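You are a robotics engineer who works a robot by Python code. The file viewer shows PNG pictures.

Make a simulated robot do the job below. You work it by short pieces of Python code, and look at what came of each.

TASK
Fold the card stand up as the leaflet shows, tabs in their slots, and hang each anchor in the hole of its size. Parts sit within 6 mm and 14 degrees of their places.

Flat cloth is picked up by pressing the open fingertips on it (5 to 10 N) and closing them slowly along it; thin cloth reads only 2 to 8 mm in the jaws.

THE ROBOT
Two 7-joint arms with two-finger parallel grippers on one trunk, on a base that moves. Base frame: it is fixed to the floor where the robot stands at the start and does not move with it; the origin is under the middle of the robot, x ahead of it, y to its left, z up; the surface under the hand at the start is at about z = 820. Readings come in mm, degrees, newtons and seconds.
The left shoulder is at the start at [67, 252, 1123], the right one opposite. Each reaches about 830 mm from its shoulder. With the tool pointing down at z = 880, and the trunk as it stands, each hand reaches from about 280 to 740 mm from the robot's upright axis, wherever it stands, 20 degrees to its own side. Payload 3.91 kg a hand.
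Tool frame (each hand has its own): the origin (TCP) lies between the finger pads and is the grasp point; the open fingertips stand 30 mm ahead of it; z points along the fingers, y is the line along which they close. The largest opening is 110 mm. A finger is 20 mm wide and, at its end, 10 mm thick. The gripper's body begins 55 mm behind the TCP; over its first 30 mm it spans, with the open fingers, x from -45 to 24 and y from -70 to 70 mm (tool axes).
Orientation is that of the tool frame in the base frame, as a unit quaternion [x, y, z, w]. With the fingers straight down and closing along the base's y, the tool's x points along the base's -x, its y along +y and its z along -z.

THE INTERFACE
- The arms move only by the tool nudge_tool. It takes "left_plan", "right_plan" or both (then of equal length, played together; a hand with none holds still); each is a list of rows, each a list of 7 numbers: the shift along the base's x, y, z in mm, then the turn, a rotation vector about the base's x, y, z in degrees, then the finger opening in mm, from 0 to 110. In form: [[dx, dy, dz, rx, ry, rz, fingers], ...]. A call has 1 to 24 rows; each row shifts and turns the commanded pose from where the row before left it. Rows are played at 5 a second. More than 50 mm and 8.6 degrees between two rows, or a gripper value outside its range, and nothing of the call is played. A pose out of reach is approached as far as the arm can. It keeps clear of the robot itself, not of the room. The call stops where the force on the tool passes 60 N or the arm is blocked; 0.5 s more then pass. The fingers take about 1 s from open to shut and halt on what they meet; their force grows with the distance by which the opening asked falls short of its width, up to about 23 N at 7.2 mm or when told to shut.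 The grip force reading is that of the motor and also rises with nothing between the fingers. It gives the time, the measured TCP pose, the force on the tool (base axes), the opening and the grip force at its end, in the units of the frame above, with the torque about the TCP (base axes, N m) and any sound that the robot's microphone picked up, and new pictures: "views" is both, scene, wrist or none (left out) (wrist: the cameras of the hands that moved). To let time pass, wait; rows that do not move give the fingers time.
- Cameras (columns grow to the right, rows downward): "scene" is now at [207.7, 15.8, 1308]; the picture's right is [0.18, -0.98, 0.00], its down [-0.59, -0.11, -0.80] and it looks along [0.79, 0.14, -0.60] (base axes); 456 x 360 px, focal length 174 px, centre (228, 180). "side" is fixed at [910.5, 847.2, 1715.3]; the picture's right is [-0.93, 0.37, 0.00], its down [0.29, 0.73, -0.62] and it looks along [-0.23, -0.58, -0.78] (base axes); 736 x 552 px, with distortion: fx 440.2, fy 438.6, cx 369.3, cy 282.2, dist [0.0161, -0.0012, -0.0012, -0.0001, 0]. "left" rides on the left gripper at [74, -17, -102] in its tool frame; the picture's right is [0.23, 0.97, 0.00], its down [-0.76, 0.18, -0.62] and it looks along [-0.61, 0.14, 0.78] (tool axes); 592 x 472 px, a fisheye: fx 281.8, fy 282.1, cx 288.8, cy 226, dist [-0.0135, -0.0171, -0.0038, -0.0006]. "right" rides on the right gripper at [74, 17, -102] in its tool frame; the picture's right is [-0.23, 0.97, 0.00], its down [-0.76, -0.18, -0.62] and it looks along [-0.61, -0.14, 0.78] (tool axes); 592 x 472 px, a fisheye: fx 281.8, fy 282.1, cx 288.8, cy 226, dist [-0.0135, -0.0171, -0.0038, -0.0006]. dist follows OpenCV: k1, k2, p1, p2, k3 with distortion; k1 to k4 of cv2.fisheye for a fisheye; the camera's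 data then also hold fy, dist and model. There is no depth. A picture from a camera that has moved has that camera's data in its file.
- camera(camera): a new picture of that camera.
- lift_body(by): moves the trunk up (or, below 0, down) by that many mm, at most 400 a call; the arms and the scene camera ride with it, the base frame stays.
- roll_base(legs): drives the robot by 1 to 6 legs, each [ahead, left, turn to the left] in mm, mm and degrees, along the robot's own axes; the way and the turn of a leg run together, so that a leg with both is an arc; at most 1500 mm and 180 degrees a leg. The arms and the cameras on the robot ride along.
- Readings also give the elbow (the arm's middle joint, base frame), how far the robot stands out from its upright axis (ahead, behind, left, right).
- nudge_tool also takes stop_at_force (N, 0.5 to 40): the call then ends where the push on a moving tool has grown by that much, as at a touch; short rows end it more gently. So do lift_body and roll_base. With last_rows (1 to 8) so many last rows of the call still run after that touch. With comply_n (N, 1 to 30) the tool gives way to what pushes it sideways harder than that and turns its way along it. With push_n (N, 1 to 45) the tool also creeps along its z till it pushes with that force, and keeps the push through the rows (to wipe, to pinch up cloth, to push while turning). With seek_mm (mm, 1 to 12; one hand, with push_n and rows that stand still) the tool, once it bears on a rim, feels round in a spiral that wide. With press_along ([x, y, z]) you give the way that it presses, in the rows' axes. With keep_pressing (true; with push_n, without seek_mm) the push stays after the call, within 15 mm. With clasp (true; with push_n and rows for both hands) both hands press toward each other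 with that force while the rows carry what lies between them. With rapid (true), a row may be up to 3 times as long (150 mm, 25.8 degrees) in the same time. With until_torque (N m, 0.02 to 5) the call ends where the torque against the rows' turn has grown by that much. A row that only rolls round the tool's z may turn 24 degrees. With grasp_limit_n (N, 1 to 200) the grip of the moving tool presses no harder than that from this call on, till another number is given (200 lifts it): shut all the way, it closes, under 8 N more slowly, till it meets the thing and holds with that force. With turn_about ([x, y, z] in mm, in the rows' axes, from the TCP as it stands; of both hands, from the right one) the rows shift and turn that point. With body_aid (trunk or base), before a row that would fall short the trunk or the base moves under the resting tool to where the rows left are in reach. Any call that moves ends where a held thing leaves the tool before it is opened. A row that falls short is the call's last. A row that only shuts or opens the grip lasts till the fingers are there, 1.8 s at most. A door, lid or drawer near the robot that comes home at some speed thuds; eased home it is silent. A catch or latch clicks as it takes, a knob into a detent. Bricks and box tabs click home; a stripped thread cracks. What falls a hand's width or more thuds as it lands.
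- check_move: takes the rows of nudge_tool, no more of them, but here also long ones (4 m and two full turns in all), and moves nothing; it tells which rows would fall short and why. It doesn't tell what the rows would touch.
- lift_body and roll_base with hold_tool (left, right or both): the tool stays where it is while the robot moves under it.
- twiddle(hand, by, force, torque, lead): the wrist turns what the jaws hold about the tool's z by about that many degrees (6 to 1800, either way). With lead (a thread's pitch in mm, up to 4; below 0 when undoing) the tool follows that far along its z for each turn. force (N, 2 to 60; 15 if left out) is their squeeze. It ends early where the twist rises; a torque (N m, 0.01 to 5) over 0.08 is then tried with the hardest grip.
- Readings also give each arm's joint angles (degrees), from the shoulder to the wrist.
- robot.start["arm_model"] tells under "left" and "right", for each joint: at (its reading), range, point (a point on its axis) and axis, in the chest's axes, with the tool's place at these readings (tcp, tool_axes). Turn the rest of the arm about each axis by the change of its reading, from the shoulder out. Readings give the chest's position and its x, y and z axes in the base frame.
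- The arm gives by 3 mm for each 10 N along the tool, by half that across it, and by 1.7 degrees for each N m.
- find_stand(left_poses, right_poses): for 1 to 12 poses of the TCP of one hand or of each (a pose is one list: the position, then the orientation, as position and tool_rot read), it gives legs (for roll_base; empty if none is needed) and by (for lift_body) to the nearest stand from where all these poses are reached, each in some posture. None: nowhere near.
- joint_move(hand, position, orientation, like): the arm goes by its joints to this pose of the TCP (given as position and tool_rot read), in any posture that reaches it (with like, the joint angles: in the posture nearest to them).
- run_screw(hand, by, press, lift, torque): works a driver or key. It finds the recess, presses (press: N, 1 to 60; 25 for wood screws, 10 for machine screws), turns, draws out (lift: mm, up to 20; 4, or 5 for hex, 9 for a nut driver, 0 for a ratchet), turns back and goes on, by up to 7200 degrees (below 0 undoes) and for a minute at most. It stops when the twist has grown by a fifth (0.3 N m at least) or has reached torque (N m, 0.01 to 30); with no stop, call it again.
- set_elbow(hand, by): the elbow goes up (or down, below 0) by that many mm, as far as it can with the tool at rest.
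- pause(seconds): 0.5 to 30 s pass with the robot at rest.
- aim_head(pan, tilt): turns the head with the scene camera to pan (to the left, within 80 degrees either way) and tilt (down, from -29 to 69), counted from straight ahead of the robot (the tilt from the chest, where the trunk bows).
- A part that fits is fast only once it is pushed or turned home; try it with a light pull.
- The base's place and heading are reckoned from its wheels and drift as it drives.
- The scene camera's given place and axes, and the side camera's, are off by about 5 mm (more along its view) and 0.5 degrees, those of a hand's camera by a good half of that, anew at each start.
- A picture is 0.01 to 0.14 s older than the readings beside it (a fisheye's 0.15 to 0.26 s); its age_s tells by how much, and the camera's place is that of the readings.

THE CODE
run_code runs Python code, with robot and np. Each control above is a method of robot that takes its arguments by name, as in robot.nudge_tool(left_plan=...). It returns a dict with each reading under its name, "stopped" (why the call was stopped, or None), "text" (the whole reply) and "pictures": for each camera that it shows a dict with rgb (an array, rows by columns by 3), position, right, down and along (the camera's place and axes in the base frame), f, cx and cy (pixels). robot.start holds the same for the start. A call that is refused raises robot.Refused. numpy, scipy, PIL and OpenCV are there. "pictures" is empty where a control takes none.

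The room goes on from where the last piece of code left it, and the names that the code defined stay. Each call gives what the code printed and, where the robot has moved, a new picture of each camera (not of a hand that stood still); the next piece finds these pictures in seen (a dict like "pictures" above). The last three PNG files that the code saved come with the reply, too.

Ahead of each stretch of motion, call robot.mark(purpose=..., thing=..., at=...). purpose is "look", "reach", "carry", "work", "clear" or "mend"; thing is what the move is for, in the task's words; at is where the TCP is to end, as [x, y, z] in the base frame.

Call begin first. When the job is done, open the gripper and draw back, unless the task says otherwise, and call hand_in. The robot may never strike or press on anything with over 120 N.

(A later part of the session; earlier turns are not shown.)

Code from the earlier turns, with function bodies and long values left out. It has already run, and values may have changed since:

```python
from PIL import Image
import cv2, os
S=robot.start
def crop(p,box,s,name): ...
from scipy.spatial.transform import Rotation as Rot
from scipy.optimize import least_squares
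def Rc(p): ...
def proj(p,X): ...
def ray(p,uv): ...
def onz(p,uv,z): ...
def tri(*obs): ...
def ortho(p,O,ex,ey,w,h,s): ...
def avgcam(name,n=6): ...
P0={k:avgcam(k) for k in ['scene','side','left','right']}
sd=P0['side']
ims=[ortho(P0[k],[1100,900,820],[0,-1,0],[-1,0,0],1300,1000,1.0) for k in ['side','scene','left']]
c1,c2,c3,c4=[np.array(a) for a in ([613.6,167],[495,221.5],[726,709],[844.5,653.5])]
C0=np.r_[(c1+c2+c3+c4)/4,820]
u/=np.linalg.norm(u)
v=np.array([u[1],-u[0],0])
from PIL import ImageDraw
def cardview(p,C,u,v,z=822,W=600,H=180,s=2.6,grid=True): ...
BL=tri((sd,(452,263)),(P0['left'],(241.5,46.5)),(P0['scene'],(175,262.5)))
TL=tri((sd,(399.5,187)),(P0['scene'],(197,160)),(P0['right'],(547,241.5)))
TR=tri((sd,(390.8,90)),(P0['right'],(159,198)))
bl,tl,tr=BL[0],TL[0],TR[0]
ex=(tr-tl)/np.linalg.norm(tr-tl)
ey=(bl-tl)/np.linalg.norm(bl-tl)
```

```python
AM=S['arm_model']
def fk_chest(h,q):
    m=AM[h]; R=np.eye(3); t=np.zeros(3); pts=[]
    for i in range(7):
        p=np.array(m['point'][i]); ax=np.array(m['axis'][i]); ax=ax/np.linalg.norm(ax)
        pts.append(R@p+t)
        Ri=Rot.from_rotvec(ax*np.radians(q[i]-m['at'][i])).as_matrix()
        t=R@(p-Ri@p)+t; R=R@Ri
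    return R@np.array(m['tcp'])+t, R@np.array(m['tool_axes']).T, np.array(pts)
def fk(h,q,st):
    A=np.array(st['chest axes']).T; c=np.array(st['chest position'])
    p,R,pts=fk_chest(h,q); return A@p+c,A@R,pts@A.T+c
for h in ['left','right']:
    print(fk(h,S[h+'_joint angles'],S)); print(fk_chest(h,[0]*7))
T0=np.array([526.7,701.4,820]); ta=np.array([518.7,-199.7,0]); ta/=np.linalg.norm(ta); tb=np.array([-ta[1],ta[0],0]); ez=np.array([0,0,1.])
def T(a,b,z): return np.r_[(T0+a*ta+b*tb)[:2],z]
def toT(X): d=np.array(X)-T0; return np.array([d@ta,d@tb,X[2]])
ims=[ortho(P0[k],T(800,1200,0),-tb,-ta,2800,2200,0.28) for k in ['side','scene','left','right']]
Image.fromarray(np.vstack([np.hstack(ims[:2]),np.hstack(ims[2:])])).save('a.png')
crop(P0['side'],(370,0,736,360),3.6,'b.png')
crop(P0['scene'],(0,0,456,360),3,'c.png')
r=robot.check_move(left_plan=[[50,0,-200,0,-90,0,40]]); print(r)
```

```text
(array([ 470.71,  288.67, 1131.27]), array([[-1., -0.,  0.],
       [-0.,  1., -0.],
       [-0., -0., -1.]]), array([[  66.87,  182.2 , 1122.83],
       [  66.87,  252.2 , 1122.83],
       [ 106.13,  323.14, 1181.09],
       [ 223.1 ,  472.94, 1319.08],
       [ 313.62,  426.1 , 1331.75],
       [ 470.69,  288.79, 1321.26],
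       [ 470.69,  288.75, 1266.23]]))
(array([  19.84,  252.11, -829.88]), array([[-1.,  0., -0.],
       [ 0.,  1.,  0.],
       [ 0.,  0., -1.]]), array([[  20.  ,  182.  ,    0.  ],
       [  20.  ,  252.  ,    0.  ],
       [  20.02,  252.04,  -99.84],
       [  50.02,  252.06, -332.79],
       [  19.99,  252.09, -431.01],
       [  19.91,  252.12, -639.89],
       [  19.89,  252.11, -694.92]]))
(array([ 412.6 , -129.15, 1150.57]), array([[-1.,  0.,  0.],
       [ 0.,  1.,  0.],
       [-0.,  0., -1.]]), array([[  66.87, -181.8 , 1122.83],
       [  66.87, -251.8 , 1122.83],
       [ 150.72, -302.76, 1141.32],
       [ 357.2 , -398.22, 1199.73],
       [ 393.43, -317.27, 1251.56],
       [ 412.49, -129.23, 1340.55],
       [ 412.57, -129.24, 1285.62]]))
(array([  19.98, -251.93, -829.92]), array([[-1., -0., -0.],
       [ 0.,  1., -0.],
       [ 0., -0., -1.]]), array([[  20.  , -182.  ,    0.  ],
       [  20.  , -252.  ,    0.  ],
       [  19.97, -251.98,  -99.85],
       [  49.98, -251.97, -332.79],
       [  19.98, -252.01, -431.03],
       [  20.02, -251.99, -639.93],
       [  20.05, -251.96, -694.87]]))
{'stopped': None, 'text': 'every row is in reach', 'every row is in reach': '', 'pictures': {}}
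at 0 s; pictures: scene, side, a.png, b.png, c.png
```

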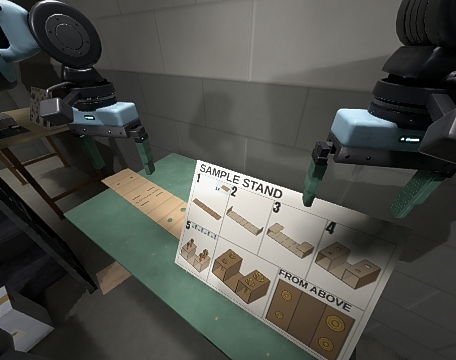

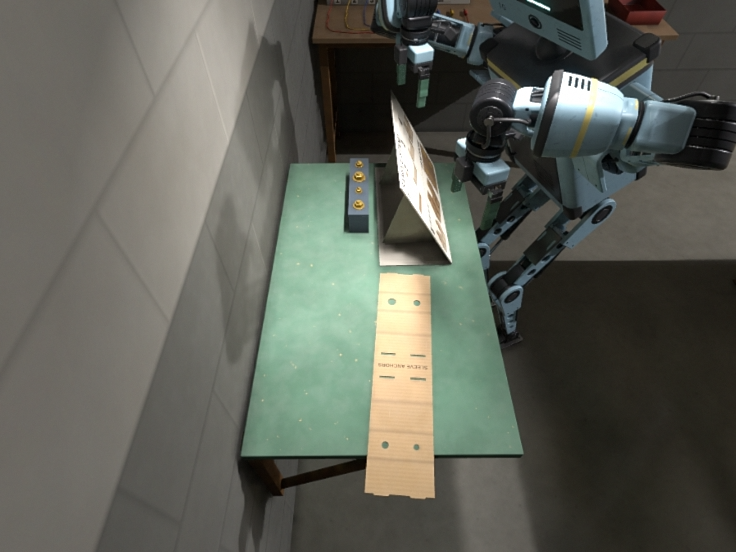

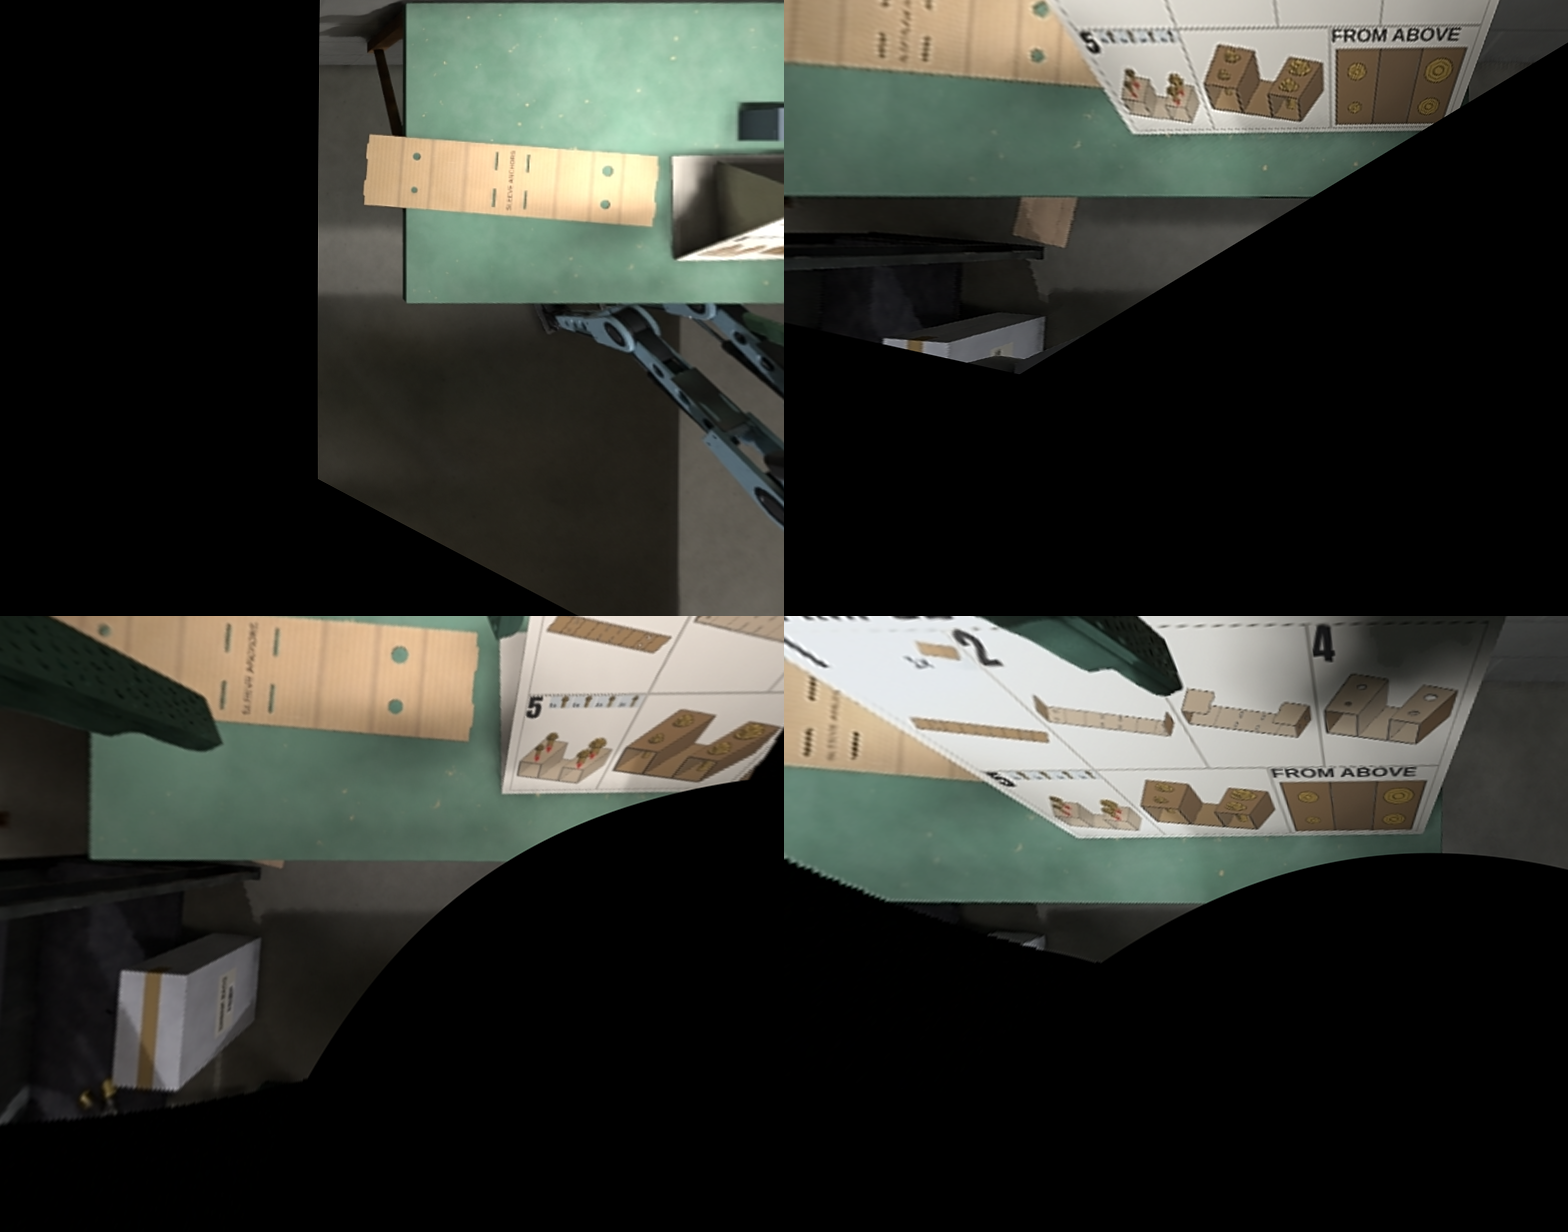

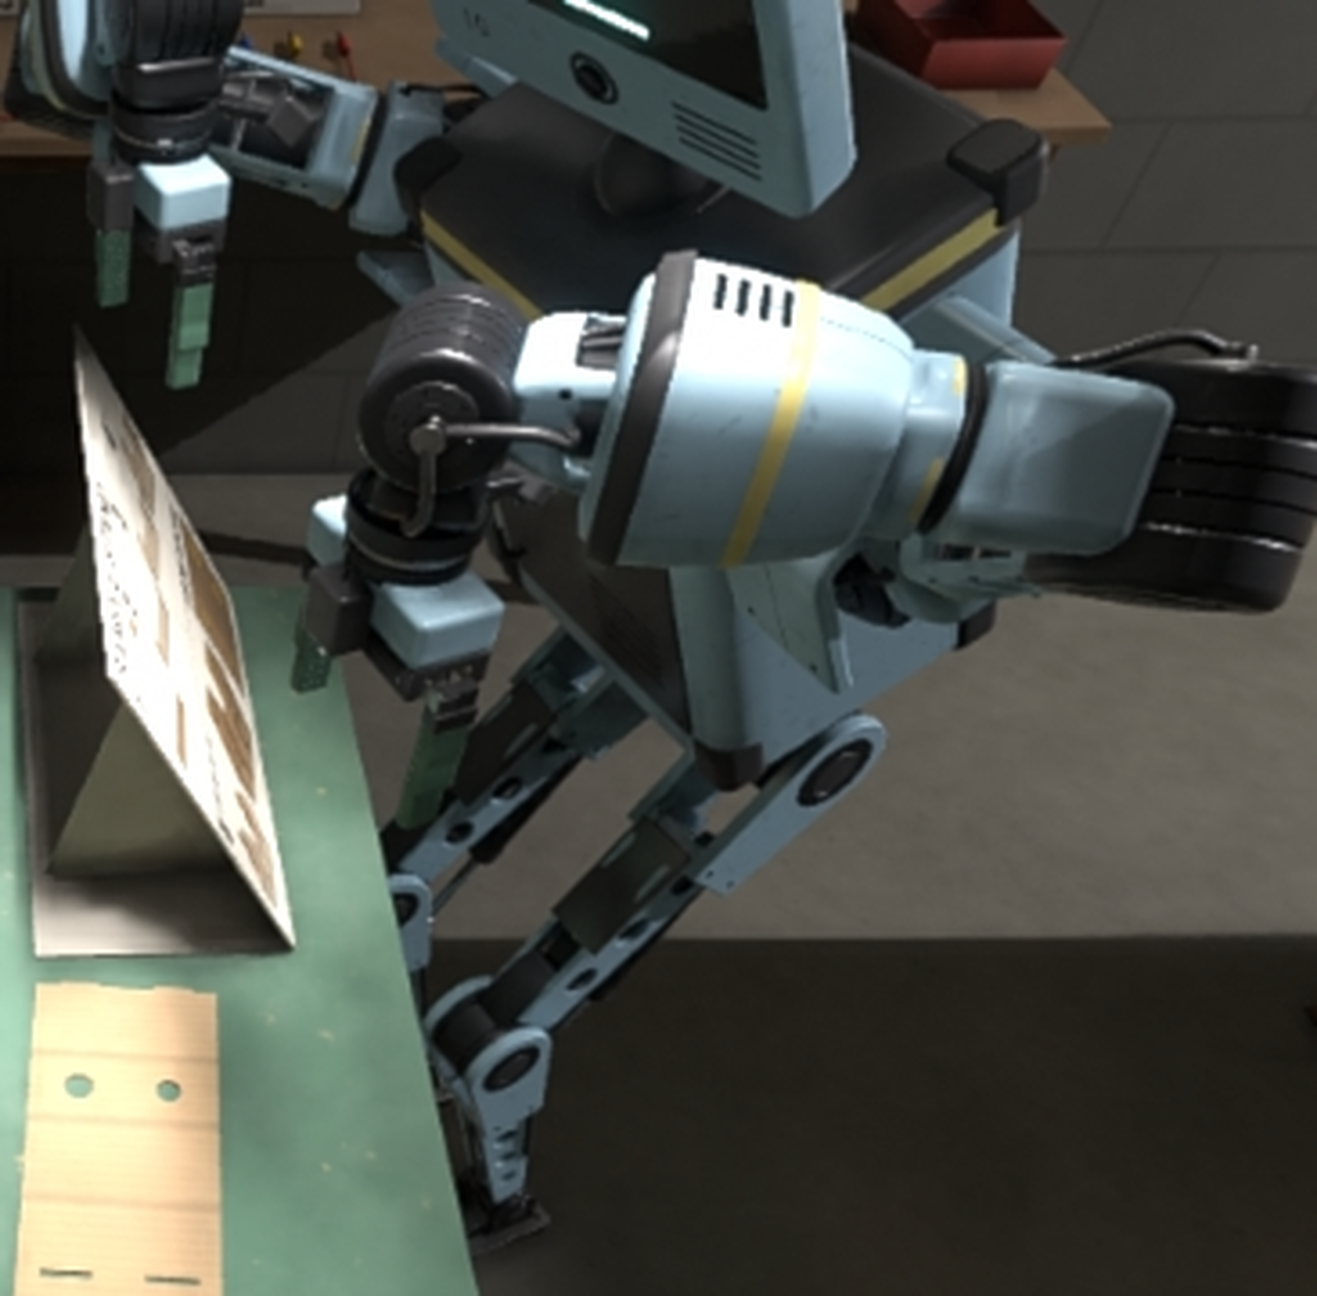

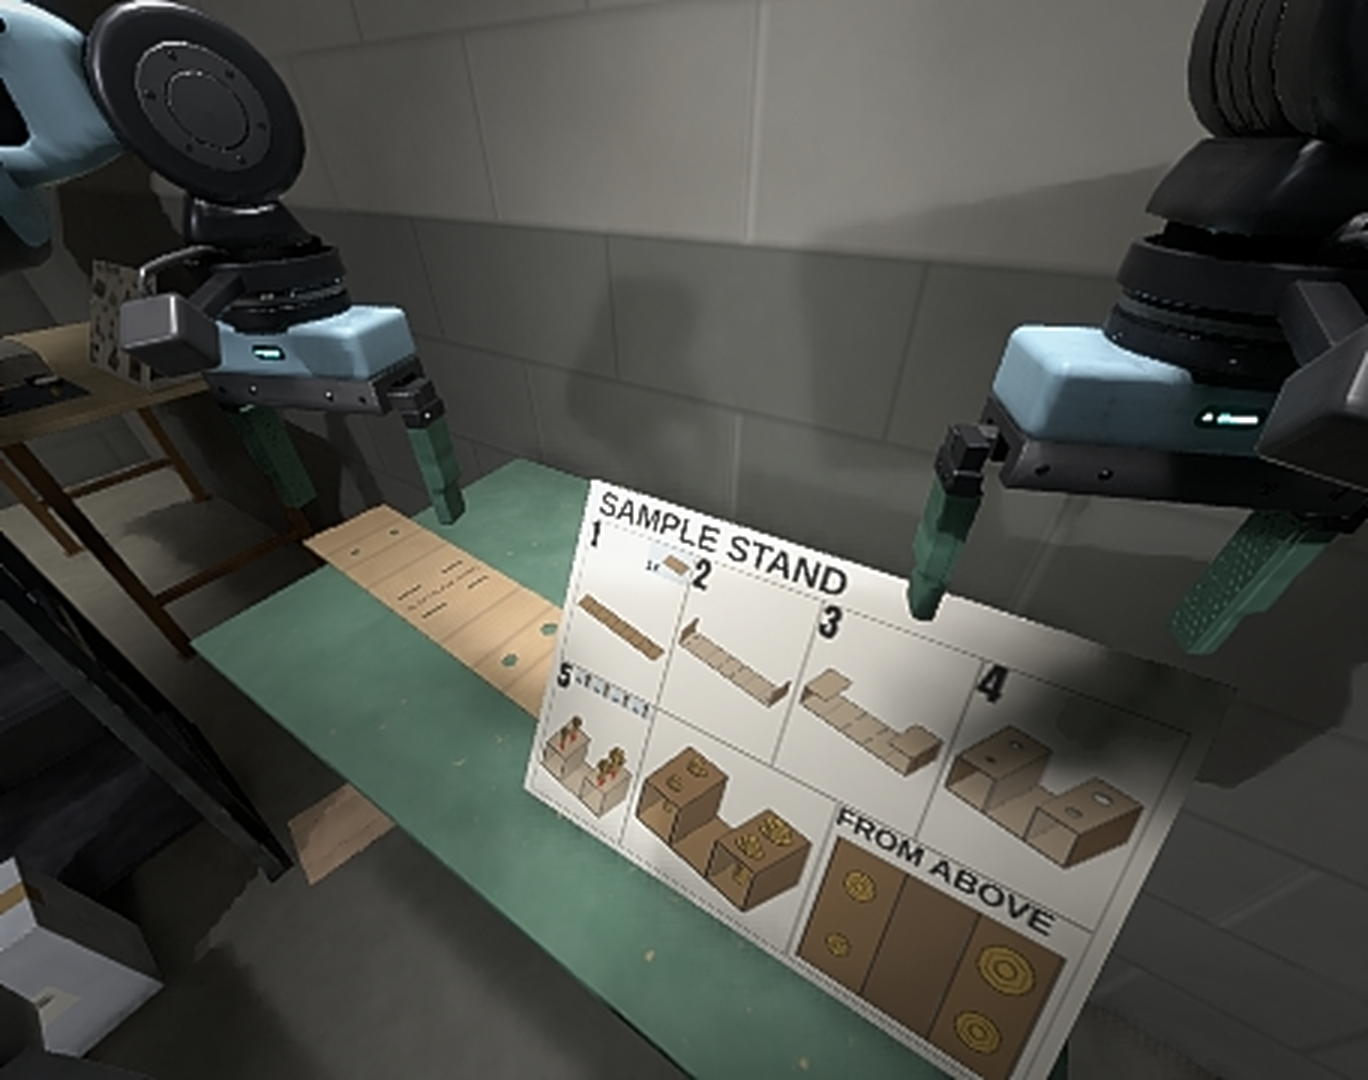

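```python
st=S
def show(r,hs=('left','right')):
    global st; st=r
    print('t',r.get('clock'),'stopped:',r['stopped'],{k:r[k] for k in r if k not in S and k!='pictures'})
    for h in hs:
        print(' ',h,'pos',r[h+'_position'],'T',toT(r[h+'_position']),'q',r[h+'_tool_rot'],'F',r[h+'_contact_force'],'M',r[h+'_moment'],'w',r[h+'_grip_width'],r[h+'_grasp_force'])
        print('     j',r[h+'_joint angles'],'elbowT',toT(r[h+'_elbow']))
def leg_to(x,y,hd):
    x0,y0,h0=st['robot x, y, heading']; th=np.radians(hd-h0)
    a=np.radians(h0)+th/2; d=np.array([x-x0,y-y0]); k=np.sinc(th/2/np.pi)
    return [float((d[0]*np.cos(a)+d[1]*np.sin(a))/k),float((-d[0]*np.sin(a)+d[1]*np.cos(a))/k),float(hd-h0)]
HD=np.degrees(np.arctan2(ta[1],ta[0]))
g=T(-570,-430,0); leg=leg_to(g[0],g[1],HD); print(leg)
gripL=C0+u*240-v*50; gripL[2]=850
robot.mark(purpose='reach',thing='card stand (left end of the flat card)',at=[float(a) for a in gripL])
r=robot.roll_base(legs=[leg]); show(r); print(r['robot x, y, heading'])
if not r['stopped']:
    r=robot.lift_body(by=-130); show(r); print(r['text'])
```

```text
[-249.83769275461015, 471.7636809960192, -21.05675369116702]
t 5.0 stopped: None {}
  left pos [379.9, 614.6, 1131.8] T [-105.81 -133.75 1131.8 ] q [0.177, 0.984, 0.0, 0.0] F [0.1, 0.5, 0.7] M [0.02, -0.02, -0.04] w 110.1 0.1
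     j [-6.0, 134.7, 48.3, 101.6, 125.9, -87.1, 41.2] elbowT [-355.82   47.21 1320.1 ]
  right pos [179.5, 244.9, 1151.4] T [-160.   -550.76 1151.4 ] q [0.178, 0.984, -0.001, 0.0] F [0.4, 0.3, -0.6] M [-0.02, -0.03, 0.0] w 109.9 0.1
     j [130.4, 30.7, -65.4, 107.7, -68.6, 115.2, -95.7] elbowT [-213.49 -825.42 1200.7 ]
[-164.4, 507.9, -20.6]
t 7.1 stopped: None {}
  left pos [379.9, 614.5, 1001.3] T [-105.77 -133.84 1001.3 ] q [0.177, 0.984, 0.0, 0.001] F [-0.2, 0.1, -0.9] M [0.01, 0.01, -0.02] w 110.1 0.2
     j [9.0, 135.7, 40.3, 106.8, 129.3, -82.6, 40.6] elbowT [-354.87   45.   1213.9 ]
  right pos [178.3, 243.6, 1022.9] T [-160.65 -552.41 1022.9 ] q [0.178, 0.984, 0.0, 0.003] F [-0.6, -0.5, 0.4] M [0.01, 0.05, -0.01] w 109.9 0.1
     j [137.3, 31.2, -63.4, 112.3, -66.8, 115.2, -91.3] elbowT [-188.99 -822.53 1071.4 ]
clock: 7.1
left_position: [379.9, 614.5, 1001.3]
left_tool_rot: [0.177, 0.984, 0.0, 0.001]
left_contact_force: [-0.2, 0.1, -0.9]
left_moment: [0.01, 0.01, -0.02]
left_grip_width: 110.1
left_grasp_force: 0.2
left_joint angles: [9.0, 135.7, 40.3, 106.8, 129.3, -82.6, 40.6]
left_elbow: [211.7, 870.9, 1213.9]
right_position: [178.3, 243.6, 1022.9]
right_tool_rot: [0.178, 0.984, 0.0, 0.003]
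right_contact_force: [-0.6, -0.5, 0.4]
right_moment: [0.01, 0.05, -0.01]
right_grip_width: 109.9
right_grasp_force: 0.1
right_joint angles: [137.3, 31.2, -63.4, 112.3, -66.8, 115.2, -91.3]
right_elbow: [54.8, 1.7, 1071.4]
trunk travel left (down, up): [-257.0, 257.0]
robot x, y, heading: [-164.5, 508.0, -20.6]
stands out: [522.0, 321.0, 552.0, 474.0]
chest position: [-95.6, 483.1, 1009.3]
chest axes: [[0.7598, -0.2834, -0.5851], [0.3495, 0.9369, 0.0], [0.5482, -0.2046, 0.8109]]
head pan, tilt: [10.1, 37.0]
at 7 s; pictures: scene, right, left, side
```

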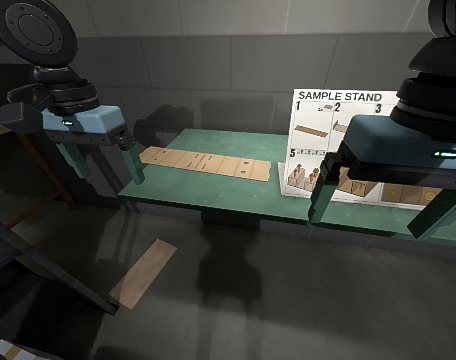

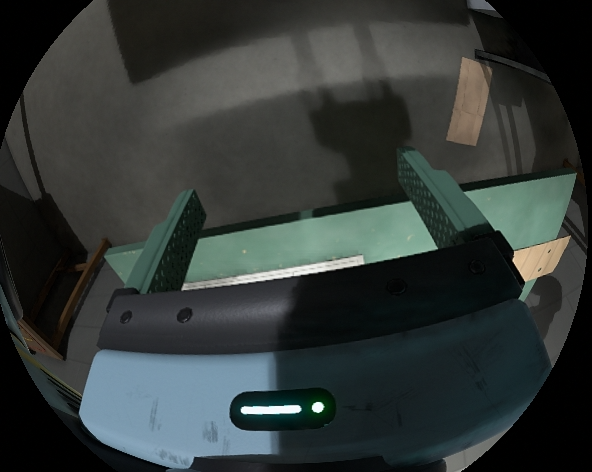

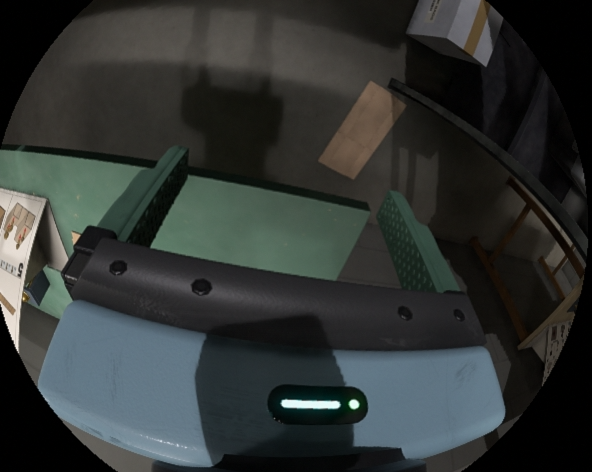

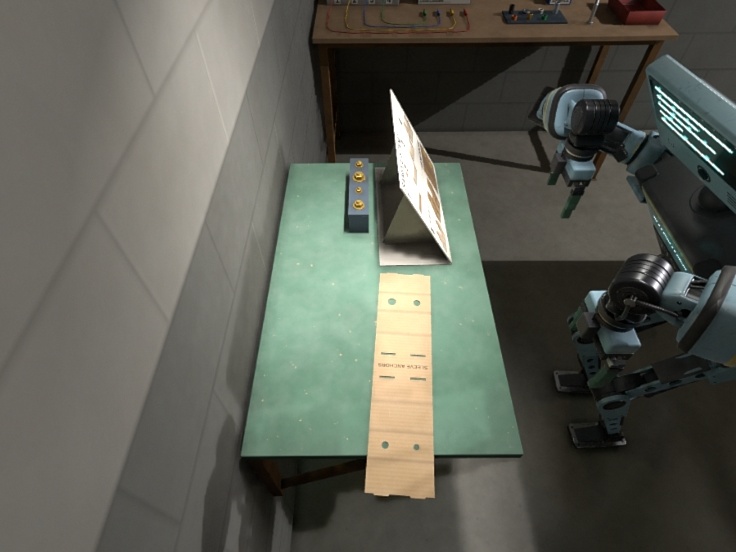

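```python
L0,L1,L2,L3=85.,64.5,56.,63.
SG={'left':1,'right':-1}
def foldpose(h,C,u,v,th,s,gv):
    o=SG[h]*u; d=lambda a: np.cos(np.radians(a))*o+np.sin(np.radians(a))*ez
    p=C+o*L0+L1*d(th[0])+L2*d(th[0]+th[1])+(L3-s)*d(sum(th))+v*gv
    x=-d(sum(th)); return p,np.column_stack([x,np.cross(v,x),v])
def moved(st,dxy,dh=0):
    s2=dict(st); c=np.array(st['chest position']); o=np.r_[st['robot x, y, heading'][:2],0]
    Rz=Rot.from_euler('z',dh,degrees=True).as_matrix()
    s2['chest position']=o+Rz@(c-o)+dxy; s2['chest axes']=np.array(st['chest axes'])@Rz.T; return s2
def swivel(h,pts):
    sh,el,wr=pts[1],pts[3],pts[5]; n=(wr-sh)/np.linalg.norm(wr-sh)
    dn=-ez+n*n[2]; dn/=np.linalg.norm(dn); out=np.cross(n,dn)*SG[h]
    e=el-sh; return np.degrees(np.arctan2(e@out,e@dn))
def ik(h,p,R,st,q0,sw=None,lim=False):
    def f(q):
        pp,RR,pts=fk(h,q,st)
        e=np.r_[pp-p,Rot.from_matrix(RR@R.T).as_rotvec()*200]
        return np.r_[e,(swivel(h,pts)-sw)*0.05] if sw is not None else np.r_[e,(q-q0)*0.01]
    rg=np.array(AM[h]['range'])
    q0=np.array(q0,float)
    r=least_squares(f,np.clip(q0,rg[:,0]+.1,rg[:,1]-.1),bounds=(rg[:,0],rg[:,1])) if lim else least_squares(f,q0)
    return r.x,np.linalg.norm(r.fun[:6]),fk(h,r.x,st)[2]
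rob=toT(np.r_[st['robot x, y, heading'][:2],0]); print(rob)
ths=[(0,0,0),(0,0,50),(0,0,100),(0,45,95),(0,90,90),(45,85,95),(90,80,100),(90,90,90)]
for (ar,br) in [(-600,-270)]:
  s2=moved(st,ta*(ar-rob[0])+tb*(br-rob[1]))
  for sw in (20,40,60):
    print('stand',ar,br,'swivel',sw)
    for h in ['left','right']:
        q=np.array([40,20,0,100,-SG[h]*0,-20,0.])
        poses=[foldpose(h,T(30,-200,822),tb,ta,t,30,-60) for t in ths]
        if h=='left': poses=[foldpose(h,C0+ez*30,u,v,(0,0,0),28,-50)]+poses
        out=[]
        for p,R in poses[::-1]:
            q,e,pts=ik(h,p,R,s2,q,sw); out.append((q.round(0),round(e,1),toT(pts[3]).round(0)))
        for o in out[::-1]: print('  ',h,*o)
```

```text
[-575.56 -428.83    0.  ]
stand -600 -270 swivel 20
   left [ 75.  17. -10.  74.  20. -21.  91.] 0.0 [-290.   76.  767.]
   left [ 35.  17.  -0. 126.   0. -35. 107.] 0.0 [-490.   82.  679.]
   left [ 38.  18.  -2. 129.  -1. -40.  59.] 0.0 [-474.   84.  681.]
   left [ 40.  18.  -7. 130.  -8. -44.  14.] 0.0 [-463.   81.  682.]
   left [ 46.  17. -14. 132. -14. -52. -23.] 0.0 [-431.   74.  686.]
   left [ 48.  15. -24. 130. -24. -56. -56.] 0.0 [-416.   59.  687.]
   left [ 53.  12. -32. 129. -30. -61. -98.] 0.0 [-391.   37.  691.]
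   left [  54.    9.  -39.  123.  -39.  -61. -136.] 0.0 [-389.   21.  690.]
   left [  53.   10.  -39.  122.  -40.  -60. -135.] 0.0 [-394.   23.  688.]
   right [ 43.  16. -26. 126. -34. -48. 134.] 0.0 [-443. -598.  679.]
   right [ 46.  15. -28. 127. -33. -54.  81.] 0.0 [-423. -591.  682.]
   right [ 49.  13. -33. 126. -36. -57.  32.] 0.0 [-406. -578.  685.]
   right [ 55.   9. -38. 125. -37. -64.  -9.] 0.0 [-374. -552.  693.]
   right [ 58.   5. -45. 120. -43. -67. -45.] 0.0 [-360. -525.  698.]
   right [ 62.  -1. -49. 115. -47. -70. -88.] 0.0 [-342. -491.  709.]
   right [  63.   -4.  -53.  107.  -52.  -70. -127.] 0.0 [-343. -469.  712.]
   right [  62.   -4.  -54.  106.  -53.  -69. -126.] 0.0 [-346. -471.  710.]
stand -600 -270 swivel 40
   left [ 79.  28. -28.  74.   1. -19. 128.] 0.0 [-290.  128.  795.]
   left [ 37.  34. -11. 126. -17. -37. 138.] 0.0 [-482.  166.  719.]
   left [ 40.  35. -13. 129. -15. -43.  87.] 0.0 [-464.  169.  724.]
   left [ 44.  35. -19. 130. -19. -48.  39.] 0.0 [-446.  165.  725.]
   left [ 52.  33. -27. 132. -20. -58.  -1.] 0.0 [-408.  156.  732.]
   left [ 58.  30. -37. 130. -27. -64. -37.] 0.0 [-380.  136.  731.]
   left [ 65.  25. -45. 129. -30. -71. -81.] 0.0 [-347.  109.  736.]
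   left [  66.   21.  -53.  123.  -37.  -72. -121.] 0.0 [-336.   84.  733.]
   left [  66.   22.  -54.  122.  -38.  -71. -119.] 0.0 [-340.   85.  730.]
   right [ 53.  30. -41. 126. -37. -59. 152.] 0.0 [-398. -669.  720.]
   right [ 57.  29. -42. 127. -34. -64.  99.] 0.0 [-377. -662.  725.]
   right [ 61.  26. -47. 126. -36. -68.  49.] 0.0 [-356. -646.  727.]
   right [ 68.  21. -52. 125. -35. -75.   7.] 0.0 [-322. -616.  737.]
   right [ 72.  15. -58. 120. -39. -79. -31.] 0.0 [-302. -581.  741.]
   right [ 76.   8. -62. 115. -40. -82. -75.] 0.0 [-283. -541.  751.]
   right [  76.    3.  -66.  107.  -44.  -82. -116.] 0.0 [-283. -510.  751.]
   right [  76.    4.  -67.  106.  -45.  -82. -114.] 0.0 [-286. -512.  748.]
stand -600 -270 swivel 60
   left [ 87.  37. -49.  74. -19. -21. 165.] 0.0 [-283.  167.  838.]
   left [ 44.  50. -27. 126. -29. -45. 164.] 0.0 [-457.  232.  781.]
   left [ 49.  51. -29. 129. -25. -49. 111.] 0.0 [-441.  234.  789.]
   left [ 55.  50. -37. 130. -25. -55.  61.] 0.0 [-417.  228.  791.]
   left [ 66.  48. -45. 132. -23. -65.  20.] 0.0 [-377.  217.  801.]
   left [ 74.  42. -56. 130. -26. -72. -19.] 0.0 [-340.  190.  800.]
   left [ 81.  35. -64. 129. -27. -79. -64.] 0.0 [-302.  157.  805.]
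   left [  83.   29.  -71.  123.  -32.  -83. -105.] 0.0 [-285.  124.  798.]
   left [  82.   29.  -72.  122.  -33.  -82. -104.] 0.0 [-288.  124.  795.]
   right [ 69.  41. -61. 126. -36. -70. 168.] 0.0 [-346. -717.  782.]
   right [ 73.  40. -62. 127. -33. -74. 115.] 0.0 [-328. -710.  790.]
   right [ 78.  36. -66. 126. -32. -79.  65.] 0.0 [-305. -690.  793.]
   right [ 84.  30. -69. 125. -29. -85.  22.] 0.0 [-272. -658.  805.]
   right [ 88.  22. -74. 120. -31. -89. -16.] 0.0 [-250. -615.  807.]
   right [ 91.  14. -77. 115. -31. -92. -61.] 0.0 [-232. -571.  815.]
   right [  91.    8.  -80.  107.  -33.  -93. -103.] 0.0 [-231. -534.  811.]
   right [  90.    8.  -81.  106.  -34.  -92. -102.] 0.0 [-233. -534.  808.]
at 7 s; pictures: none, as the robot has not moved
```

```python
P1=dict(seen)
print('post foot',toT(onz(P1['scene'],(116,311),0)),toT(onz(P1['left'],(390,84),0)))
print('table corner',toT(onz(P1['left'],(369,210.5),820)),toT(onz(P1['scene'],(117.5,194.5),820)),toT(onz(P1['right'],(577,174),820)))
print('front edge',[toT(onz(P1['left'],q,820)) for q in [(20,152),(100,160),(200,177),(300,196)]])
print('front edge',[toT(onz(P1['right'],q,820)) for q in [(220,231),(380,204),(500,185)]])
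RL=np.column_stack([-u,np.cross(v,-u),v]); RR=np.column_stack([tb,np.cross(ta,tb),ta])
tg={'left':(T(-10,-70,900),RL,25),'right':(T(-80,-565,870),RR,30)}
QT={}
for h,(p,R,sw) in tg.items():
    q,e,pts=ik(h,p,R,st,[40,20,0,120,0,-35,110.],sw); QT[h]=q; print(h,q,e)
    q0=np.array(st[h+'_joint angles'])
    for t in np.linspace(0,1,11):
        pp,RR_,pts=fk(h,q0+(q-q0)*t,st); print('   ',toT(pp).round(0),toT(pts[5]).round(0),toT(pts[3]).round(0))
```

```text
post foot [-113.42  270.92    0.  ] [-117.67  274.31    0.  ]
table corner [ -6.4   -5.88 820.  ] [ -0.74  -4.39 820.  ] [  3.37  10.05 820.  ]
front edge [array([  -1.81, -555.8 ,  820.  ]), array([  -5.1 , -362.84,  820.  ]), array([  -4.29, -218.82,  820.  ]), array([ -5.21, -97.  , 820.  ])]
front edge [array([  -6.41, -689.6 ,  820.  ]), array([  -3.65, -461.5 ,  820.  ]), array([  -0.92, -252.2 ,  820.  ])]
left [ 40.76  25.35  10.66 129.56  24.82 -44.78  96.81] 3.570058964764793e-13
    [-107. -135. 1001.] [-107. -135. 1191.] [-357.   45. 1212.]
    [-93. -78. 992.] [-124.  -71. 1179.] [-388.   89. 1175.]
    [-84. -31. 975.] [-143.  -18. 1155.] [-417.  124. 1128.]
    [-77.   6. 953.] [-163.   23. 1122.] [-441.  147. 1074.]
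    [-70.  29. 929.] [-180.   49. 1083.] [-461.  157. 1014.]
    [-62.  39. 905.] [-193.   62. 1040.] [-474.  155.  951.]
    [-51.  35. 885.] [-202.   60.  999.] [-479.  141.  889.]
    [-40.  20. 873.] [-206.   45.  961.] [-477.  114.  830.]
    [-27.  -5. 870.] [-206.   19.  931.] [-468.   76.  778.]
    [-17. -36. 879.] [-203.  -15.  910.] [-454.   28.  735.]
    [-10. -70. 900.] [-199.  -56.  900.] [-435.  -27.  703.]
right [ 49.28  23.63 -43.87 140.53 -40.27 -71.67 138.99] 3.6835194908973333e-13
    [-161. -553. 1022.] [-161. -553. 1212.] [-192. -826. 1070.]
    [-184. -487.  990.] [-152. -549. 1167.] [-183. -822. 1026.]
    [-210. -431.  984.] [-148. -546. 1122.] [-180. -818.  981.]
    [-229. -391. 1001.] [-150. -545. 1080.] [-185. -815.  935.]
    [-230. -369. 1030.] [-157. -544. 1040.] [-196. -811.  890.]
    [-211. -368. 1057.] [-168. -545. 1003.] [-214. -808.  848.]
    [-175. -387. 1070.] [-183. -547.  969.] [-239. -805.  808.]
    [-131. -420. 1058.] [-201. -550.  939.] [-269. -802.  773.]
    [ -92. -465. 1017.] [-222. -554.  912.] [-305. -798.  742.]
    [ -71. -515.  951.] [-245. -559.  889.] [-345. -795.  717.]
    [ -80. -565.  870.] [-270. -565.  870.] [-388. -792.  698.]
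at 7 s; pictures: none, as the robot has not moved
```

```python
def fl(a): return [float(x) for x in a]
def jmove(h,p,R,q):
    return robot.joint_move(hand=h,position=fl(p),orientation=fl(Rot.from_matrix(R).as_quat()),like=fl(q))
tg={'left':(T(-20,-70,940),RL,25),'right':(T(-60,-565,895),RR,30)}
for h,(p,R,sw) in tg.items():
    q,e,pts=ik(h,p,R,st,QT[h],sw)
    robot.mark(purpose='reach',thing='card stand (%s end of the flat card)'%h,at=fl(gripL if h=='left' else T(-35,-435,822)))
    r=jmove(h,p,R,q); show(r,[h])
    if r['stopped']: break
else:
    g=T(-595,-300,0)
    robot.mark(purpose='reach',thing='card stand (left end of the flat card)',at=fl(gripL))
    r=robot.roll_base(legs=[leg_to(g[0],g[1],HD)]); show(r); print(r['text'])
```

```text
t 11.2 stopped: None {}
  left pos [484.0, 643.8, 939.4] T [-19.15 -69.1  939.4 ] q [-0.379, 0.598, -0.597, 0.378] F [0.3, 0.2, 0.8] M [-0.02, -0.03, 0.0] w 110.1 0.0
     j [2.9, 109.0, 12.6, 133.6, 154.3, 52.5, 34.3] elbowT [-404.65  138.14 1076.9 ]
t 19.2 stopped: None {}
  right pos [267.6, 195.6, 895.5] T [ -60.07 -565.12  895.5 ] q [0.584, 0.399, 0.399, 0.583] F [-0.1, -0.1, -0.2] M [0.0, 0.04, -0.03] w 109.9 0.0
     j [-56.9, 141.8, 68.9, 139.7, 164.3, 104.4, 13.3] elbowT [-203.41 -858.83  974.5 ]
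t 21.1 stopped: None {}
  left pos [510.4, 762.4, 940.8] T [-37.13  51.07 940.8 ] q [-0.375, 0.6, -0.598, 0.377] F [-0.2, 0.0, 0.0] M [0.0, 0.03, 0.02] w 110.1 0.0
     j [3.3, 109.4, 12.2, 133.6, 154.2, 52.6, 34.7] elbowT [-419.24  261.75 1079.7 ]
  right pos [292.2, 316.8, 895.9] T [ -80.66 -443.17  895.9 ] q [0.585, 0.397, 0.397, 0.585] F [-0.1, -0.2, 0.3] M [0.04, -0.01, 0.0] w 109.9 0.1
     j [-57.0, 141.9, 68.8, 139.6, 164.2, 104.4, 13.3] elbowT [-229.62 -735.09  973.2 ]
clock: 21.1
left_position: [510.4, 762.4, 940.8]
left_tool_rot: [-0.375, 0.6, -0.598, 0.377]
left_contact_force: [-0.2, 0.0, 0.0]
left_moment: [0.0, 0.03, 0.02]
left_grip_width: 110.1
left_grasp_force: 0.0
left_joint angles: [3.3, 109.4, 12.2, 133.6, 154.2, 52.6, 34.7]
left_elbow: [229.5, 1096.3, 1079.7]
right_position: [292.2, 316.8, 895.9]
right_tool_rot: [0.585, 0.397, 0.397, 0.585]
right_contact_force: [-0.1, -0.2, 0.3]
right_moment: [0.04, -0.01, 0.0]
right_grip_width: 109.9
right_grasp_force: 0.1
right_joint angles: [-57.0, 141.9, 68.8, 139.6, 164.2, 104.4, 13.3]
right_elbow: [48.3, 97.9, 973.2]
trunk travel left (down, up): [-257.0, 257.0]
robot x, y, heading: [-136.2, 635.3, -21.1]
stands out: [588.0, 321.0, 642.0, 509.0]
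chest position: [-68.3, 607.9, 1009.4]
chest axes: [[0.7571, -0.2898, -0.5856], [0.358, 0.9337, 0.0007], [0.5465, -0.2102, 0.8106]]
head pan, tilt: [10.1, 37.0]
at 21 s; pictures: scene, right, left, side
```

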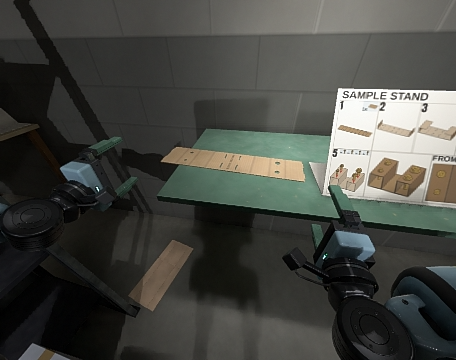

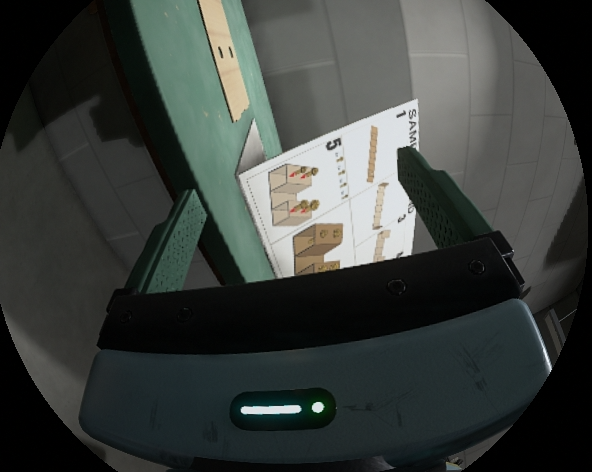

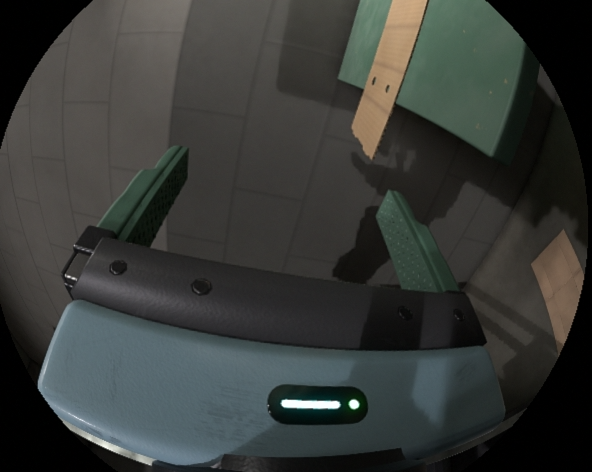

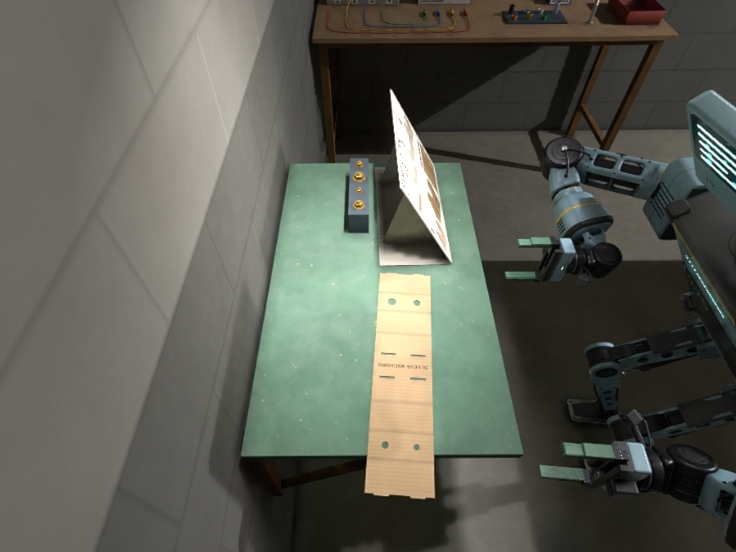

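```python
P2=dict(seen)
robot.mark(purpose='look',thing='room for the left elbow beside the card stand',at=fl(st['left_position']))
r=robot.aim_head(pan=62,tilt=20); show(r,['left'])
p=avgcam('scene',4); P3=p
im=(255*(p['rgb']/255.)**0.55).astype(np.uint8); crop(im,(0,0,456,360),3,'a.png')
print({k:p[k] for k in p if k!='rgb'})
```

```text
t 22.7 stopped: None {}
  left pos [512.1, 764.0, 940.4] T [-36.12  53.17 940.4 ] q [-0.375, 0.6, -0.598, 0.377] F [0.4, 0.0, -0.3] M [0.05, 0.03, 0.01] w 110.1 0.1
     j [3.2, 109.4, 12.2, 133.6, 154.2, 52.6, 34.7] elbowT [-419.24  261.75 1079.7 ]
{'position': array([  84.6,  641.3, 1202. ]), 'right': array([ 0.66, -0.76,  0.  ]), 'down': array([-0.26, -0.22, -0.94]), 'along': array([ 0.71,  0.62, -0.34]), 'f': 174.1, 'cx': 228.0, 'cy': 180.0, 'age_s': 0.039}
at 23 s; pictures: scene, side, a.png
```

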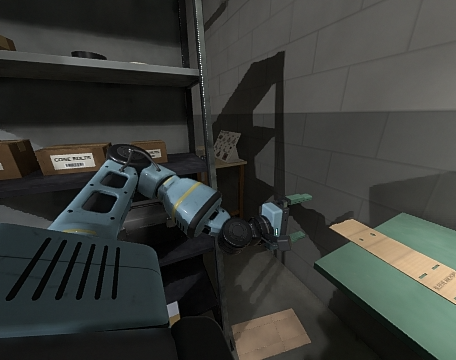

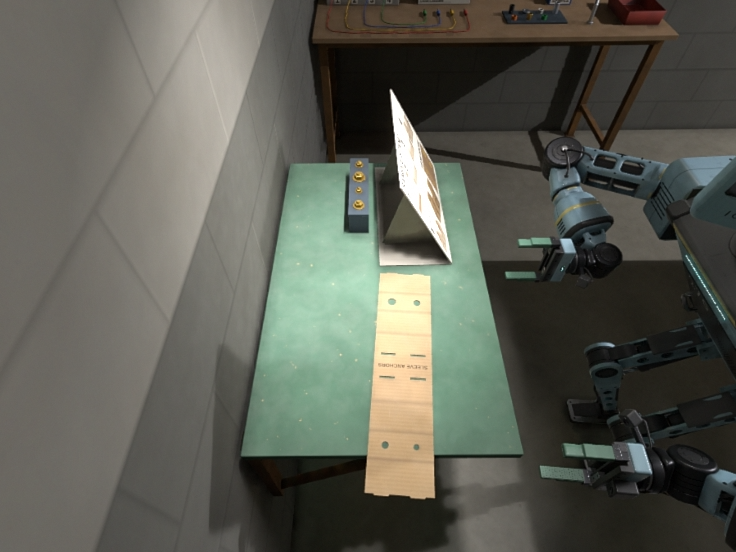

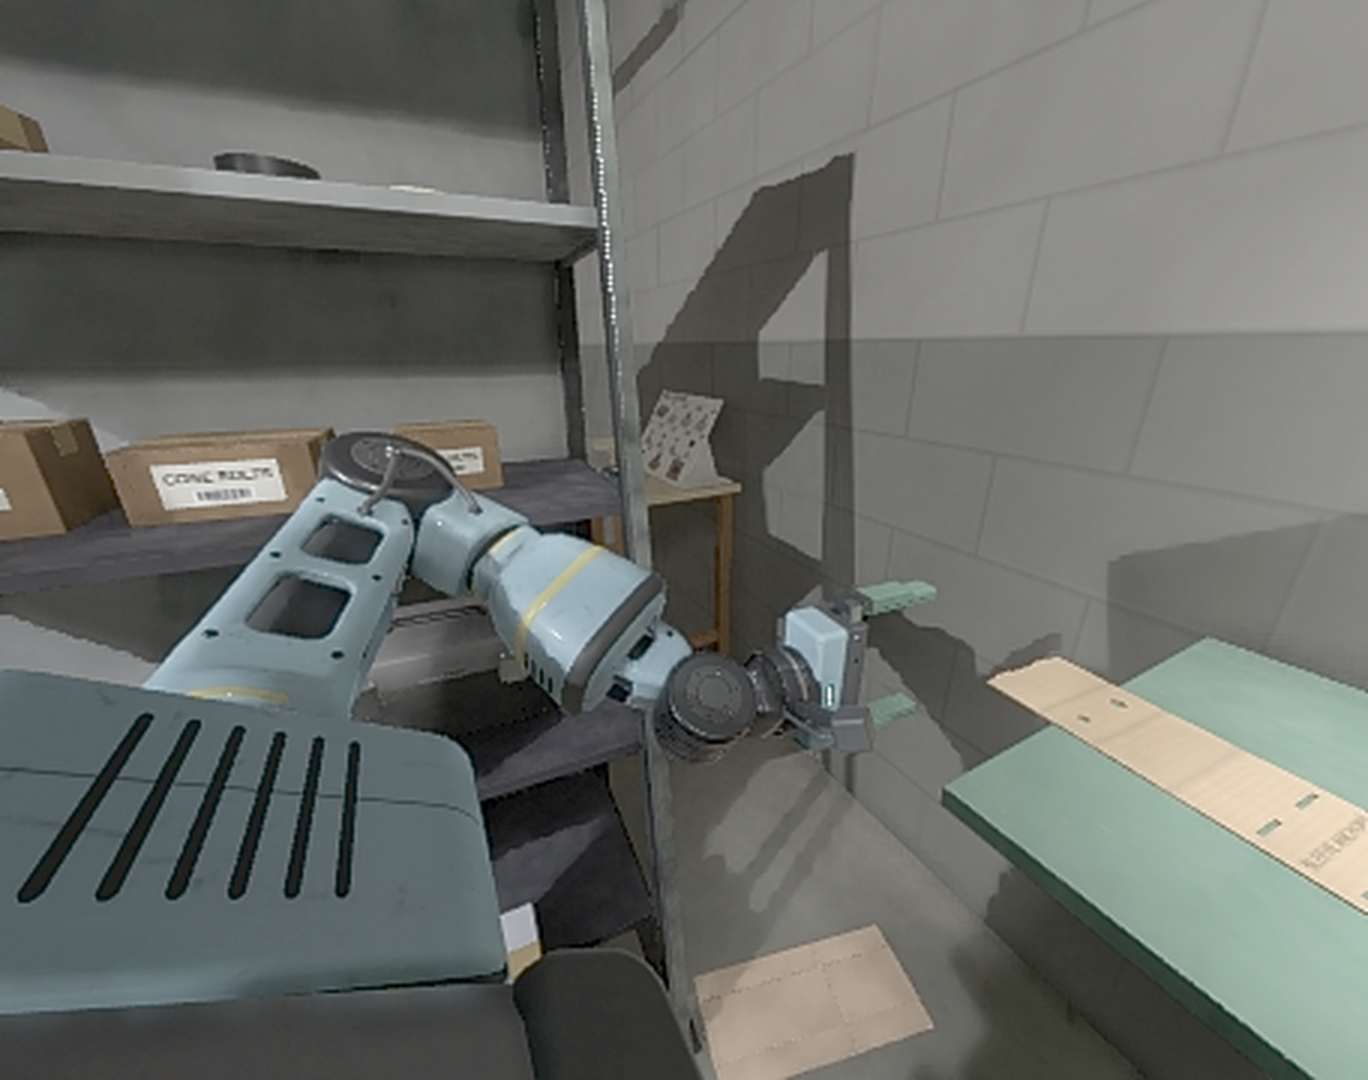

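```python
def onb(p,uv,b):
    d=ray(p,uv); o=np.array(p['position']); return o+d*(b-toT(o)[1])/(d@tb)
for q in [(620,492),(620,515),(0,575),(0,598),(220,552),(600,228),(640,725),(640,748),(485,778),(628,400),(695,1045)]:
    print(q,toT(onb(P3,(q[0]/3,q[1]/3),272)))
zs=onb(P3,(620/3,492/3),272)[2]
for q in [(130,527),(290,513),(500,487),(65,535),(0,575),(220,552)]: print('box foot',toT(onz(P3,(q[0]/3,q[1]/3),zs)))
print(toT(onz(P3,(700/3,1050/3),0)))
def cur(h,s=None):
    s=s or st; return np.array(s[h+'_position']),Rot.from_quat(s[h+'_tool_rot']).as_matrix()
def rows_from(p0,R0,poses,w):
    out=[]
    for i,(p,R) in enumerate(poses):
        out.append(fl(np.r_[p-p0,Rot.from_matrix(R@R0.T).as_rotvec(degrees=True),w if np.isscalar(w) else w[i]])); p0,R0=p,R
    return out
for h in ['left','right']:
    poses=[foldpose(h,T(30,-200,822),tb,ta,t,30,-60) for t in ths]
    if h=='left': poses=[foldpose(h,C0+ez*30,u,v,(0,0,0),28,-50)]+poses
    print(h,robot.check_move(**{h+'_plan':rows_from(*cur(h),poses,0)})['text'])
```

```text
(620, 492) [-205.73  272.   1065.35]
(620, 515) [-206.83  272.   1040.98]
(0, 575) [-639.03  272.   1063.21]
(0, 598) [-643.83  272.   1047.62]
(220, 552) [-527.12  272.   1058.79]
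(600, 228) [-213.55  272.   1299.82]
(640, 725) [-192.85  272.    769.96]
(640, 748) [-193.94  272.    735.35]
(485, 778) [-373.33  272.    770.59]
(628, 400) [-193.39  272.   1155.77]
(695, 1045) [-109.77  272.     44.96]
box foot [-600.89  355.87 1065.35]
box foot [-491.34  341.65 1065.35]
box foot [-310.05  350.83 1065.35]
box foot [-637.81  353.3  1065.35]
box foot [-635.2   264.48 1065.35]
box foot [-520.89  249.7  1065.35]
[-94.34 280.26   0.  ]
left left hand would fall short: row 7, 8, 9 (row 7: joint 5, 7 at its end (1 is at the shoulder); short by 27.0 mm and 26.0 degrees; another posture of the arm reaches the last pose; with body_aid the robot looks for a place from which the rows are in reach)
right right hand would fall short: row 3, 4, 5, 6, 7, 8 (row 3: joint 1, 2 at its end (1 is at the shoulder); short by 11.0 mm and 16.0 degrees; another posture of the arm reaches the last pose; with body_aid the robot looks for a place from which the rows are in reach)
at 23 s; pictures: scene, side
```

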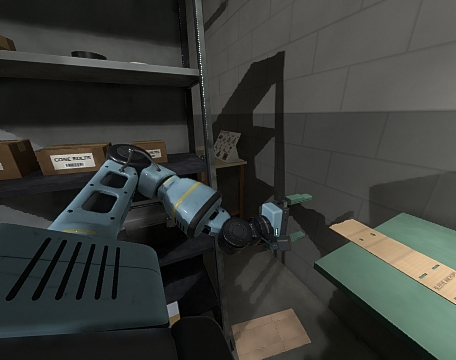

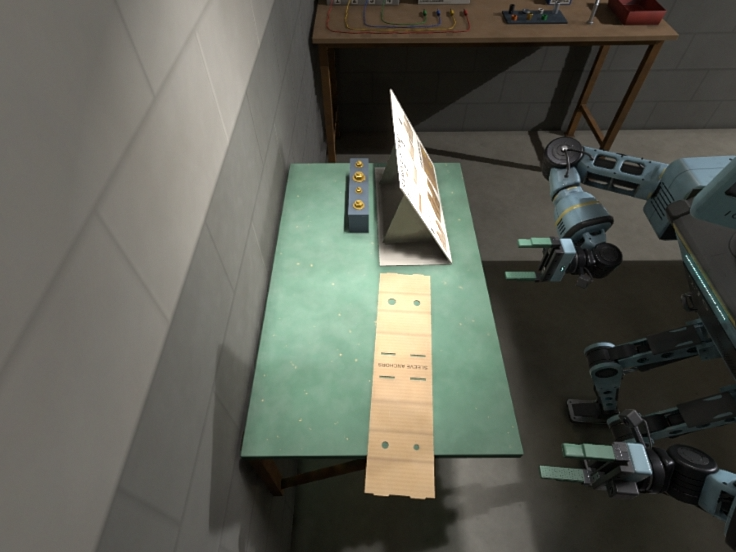

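```python
def gam(p,g=0.5): return (255*(np.asarray(p['rgb'])/255.)**g).astype(np.uint8)
crop(gam(P1['left']),(340,0,592,300),4,'a.png')
crop(gam(P2['scene']),(0,140,220,360),5,'b.png')
for q in [(655,912),(550,950),(640,725),(620,492)]:
    print(q,[toT(onb(P3,(q[0]/3,q[1]/3),b)).round(0) for b in (272,400,500)])
```

```text
(655, 912) [array([-180.,  272.,  432.]), array([-124.,  400.,  229.]), array([-81., 500.,  71.])]
(550, 950) [array([-331.,  272.,  463.]), array([-315.,  400.,  269.]), array([-302.,  500.,  117.])]
(640, 725) [array([-193.,  272.,  770.]), array([-141.,  400.,  656.]), array([-100.,  500.,  568.])]
(620, 492) [array([-206.,  272., 1065.]), array([-157.,  400., 1029.]), array([-119.,  500., 1001.])]
at 23 s; pictures: a.png, b.png
```

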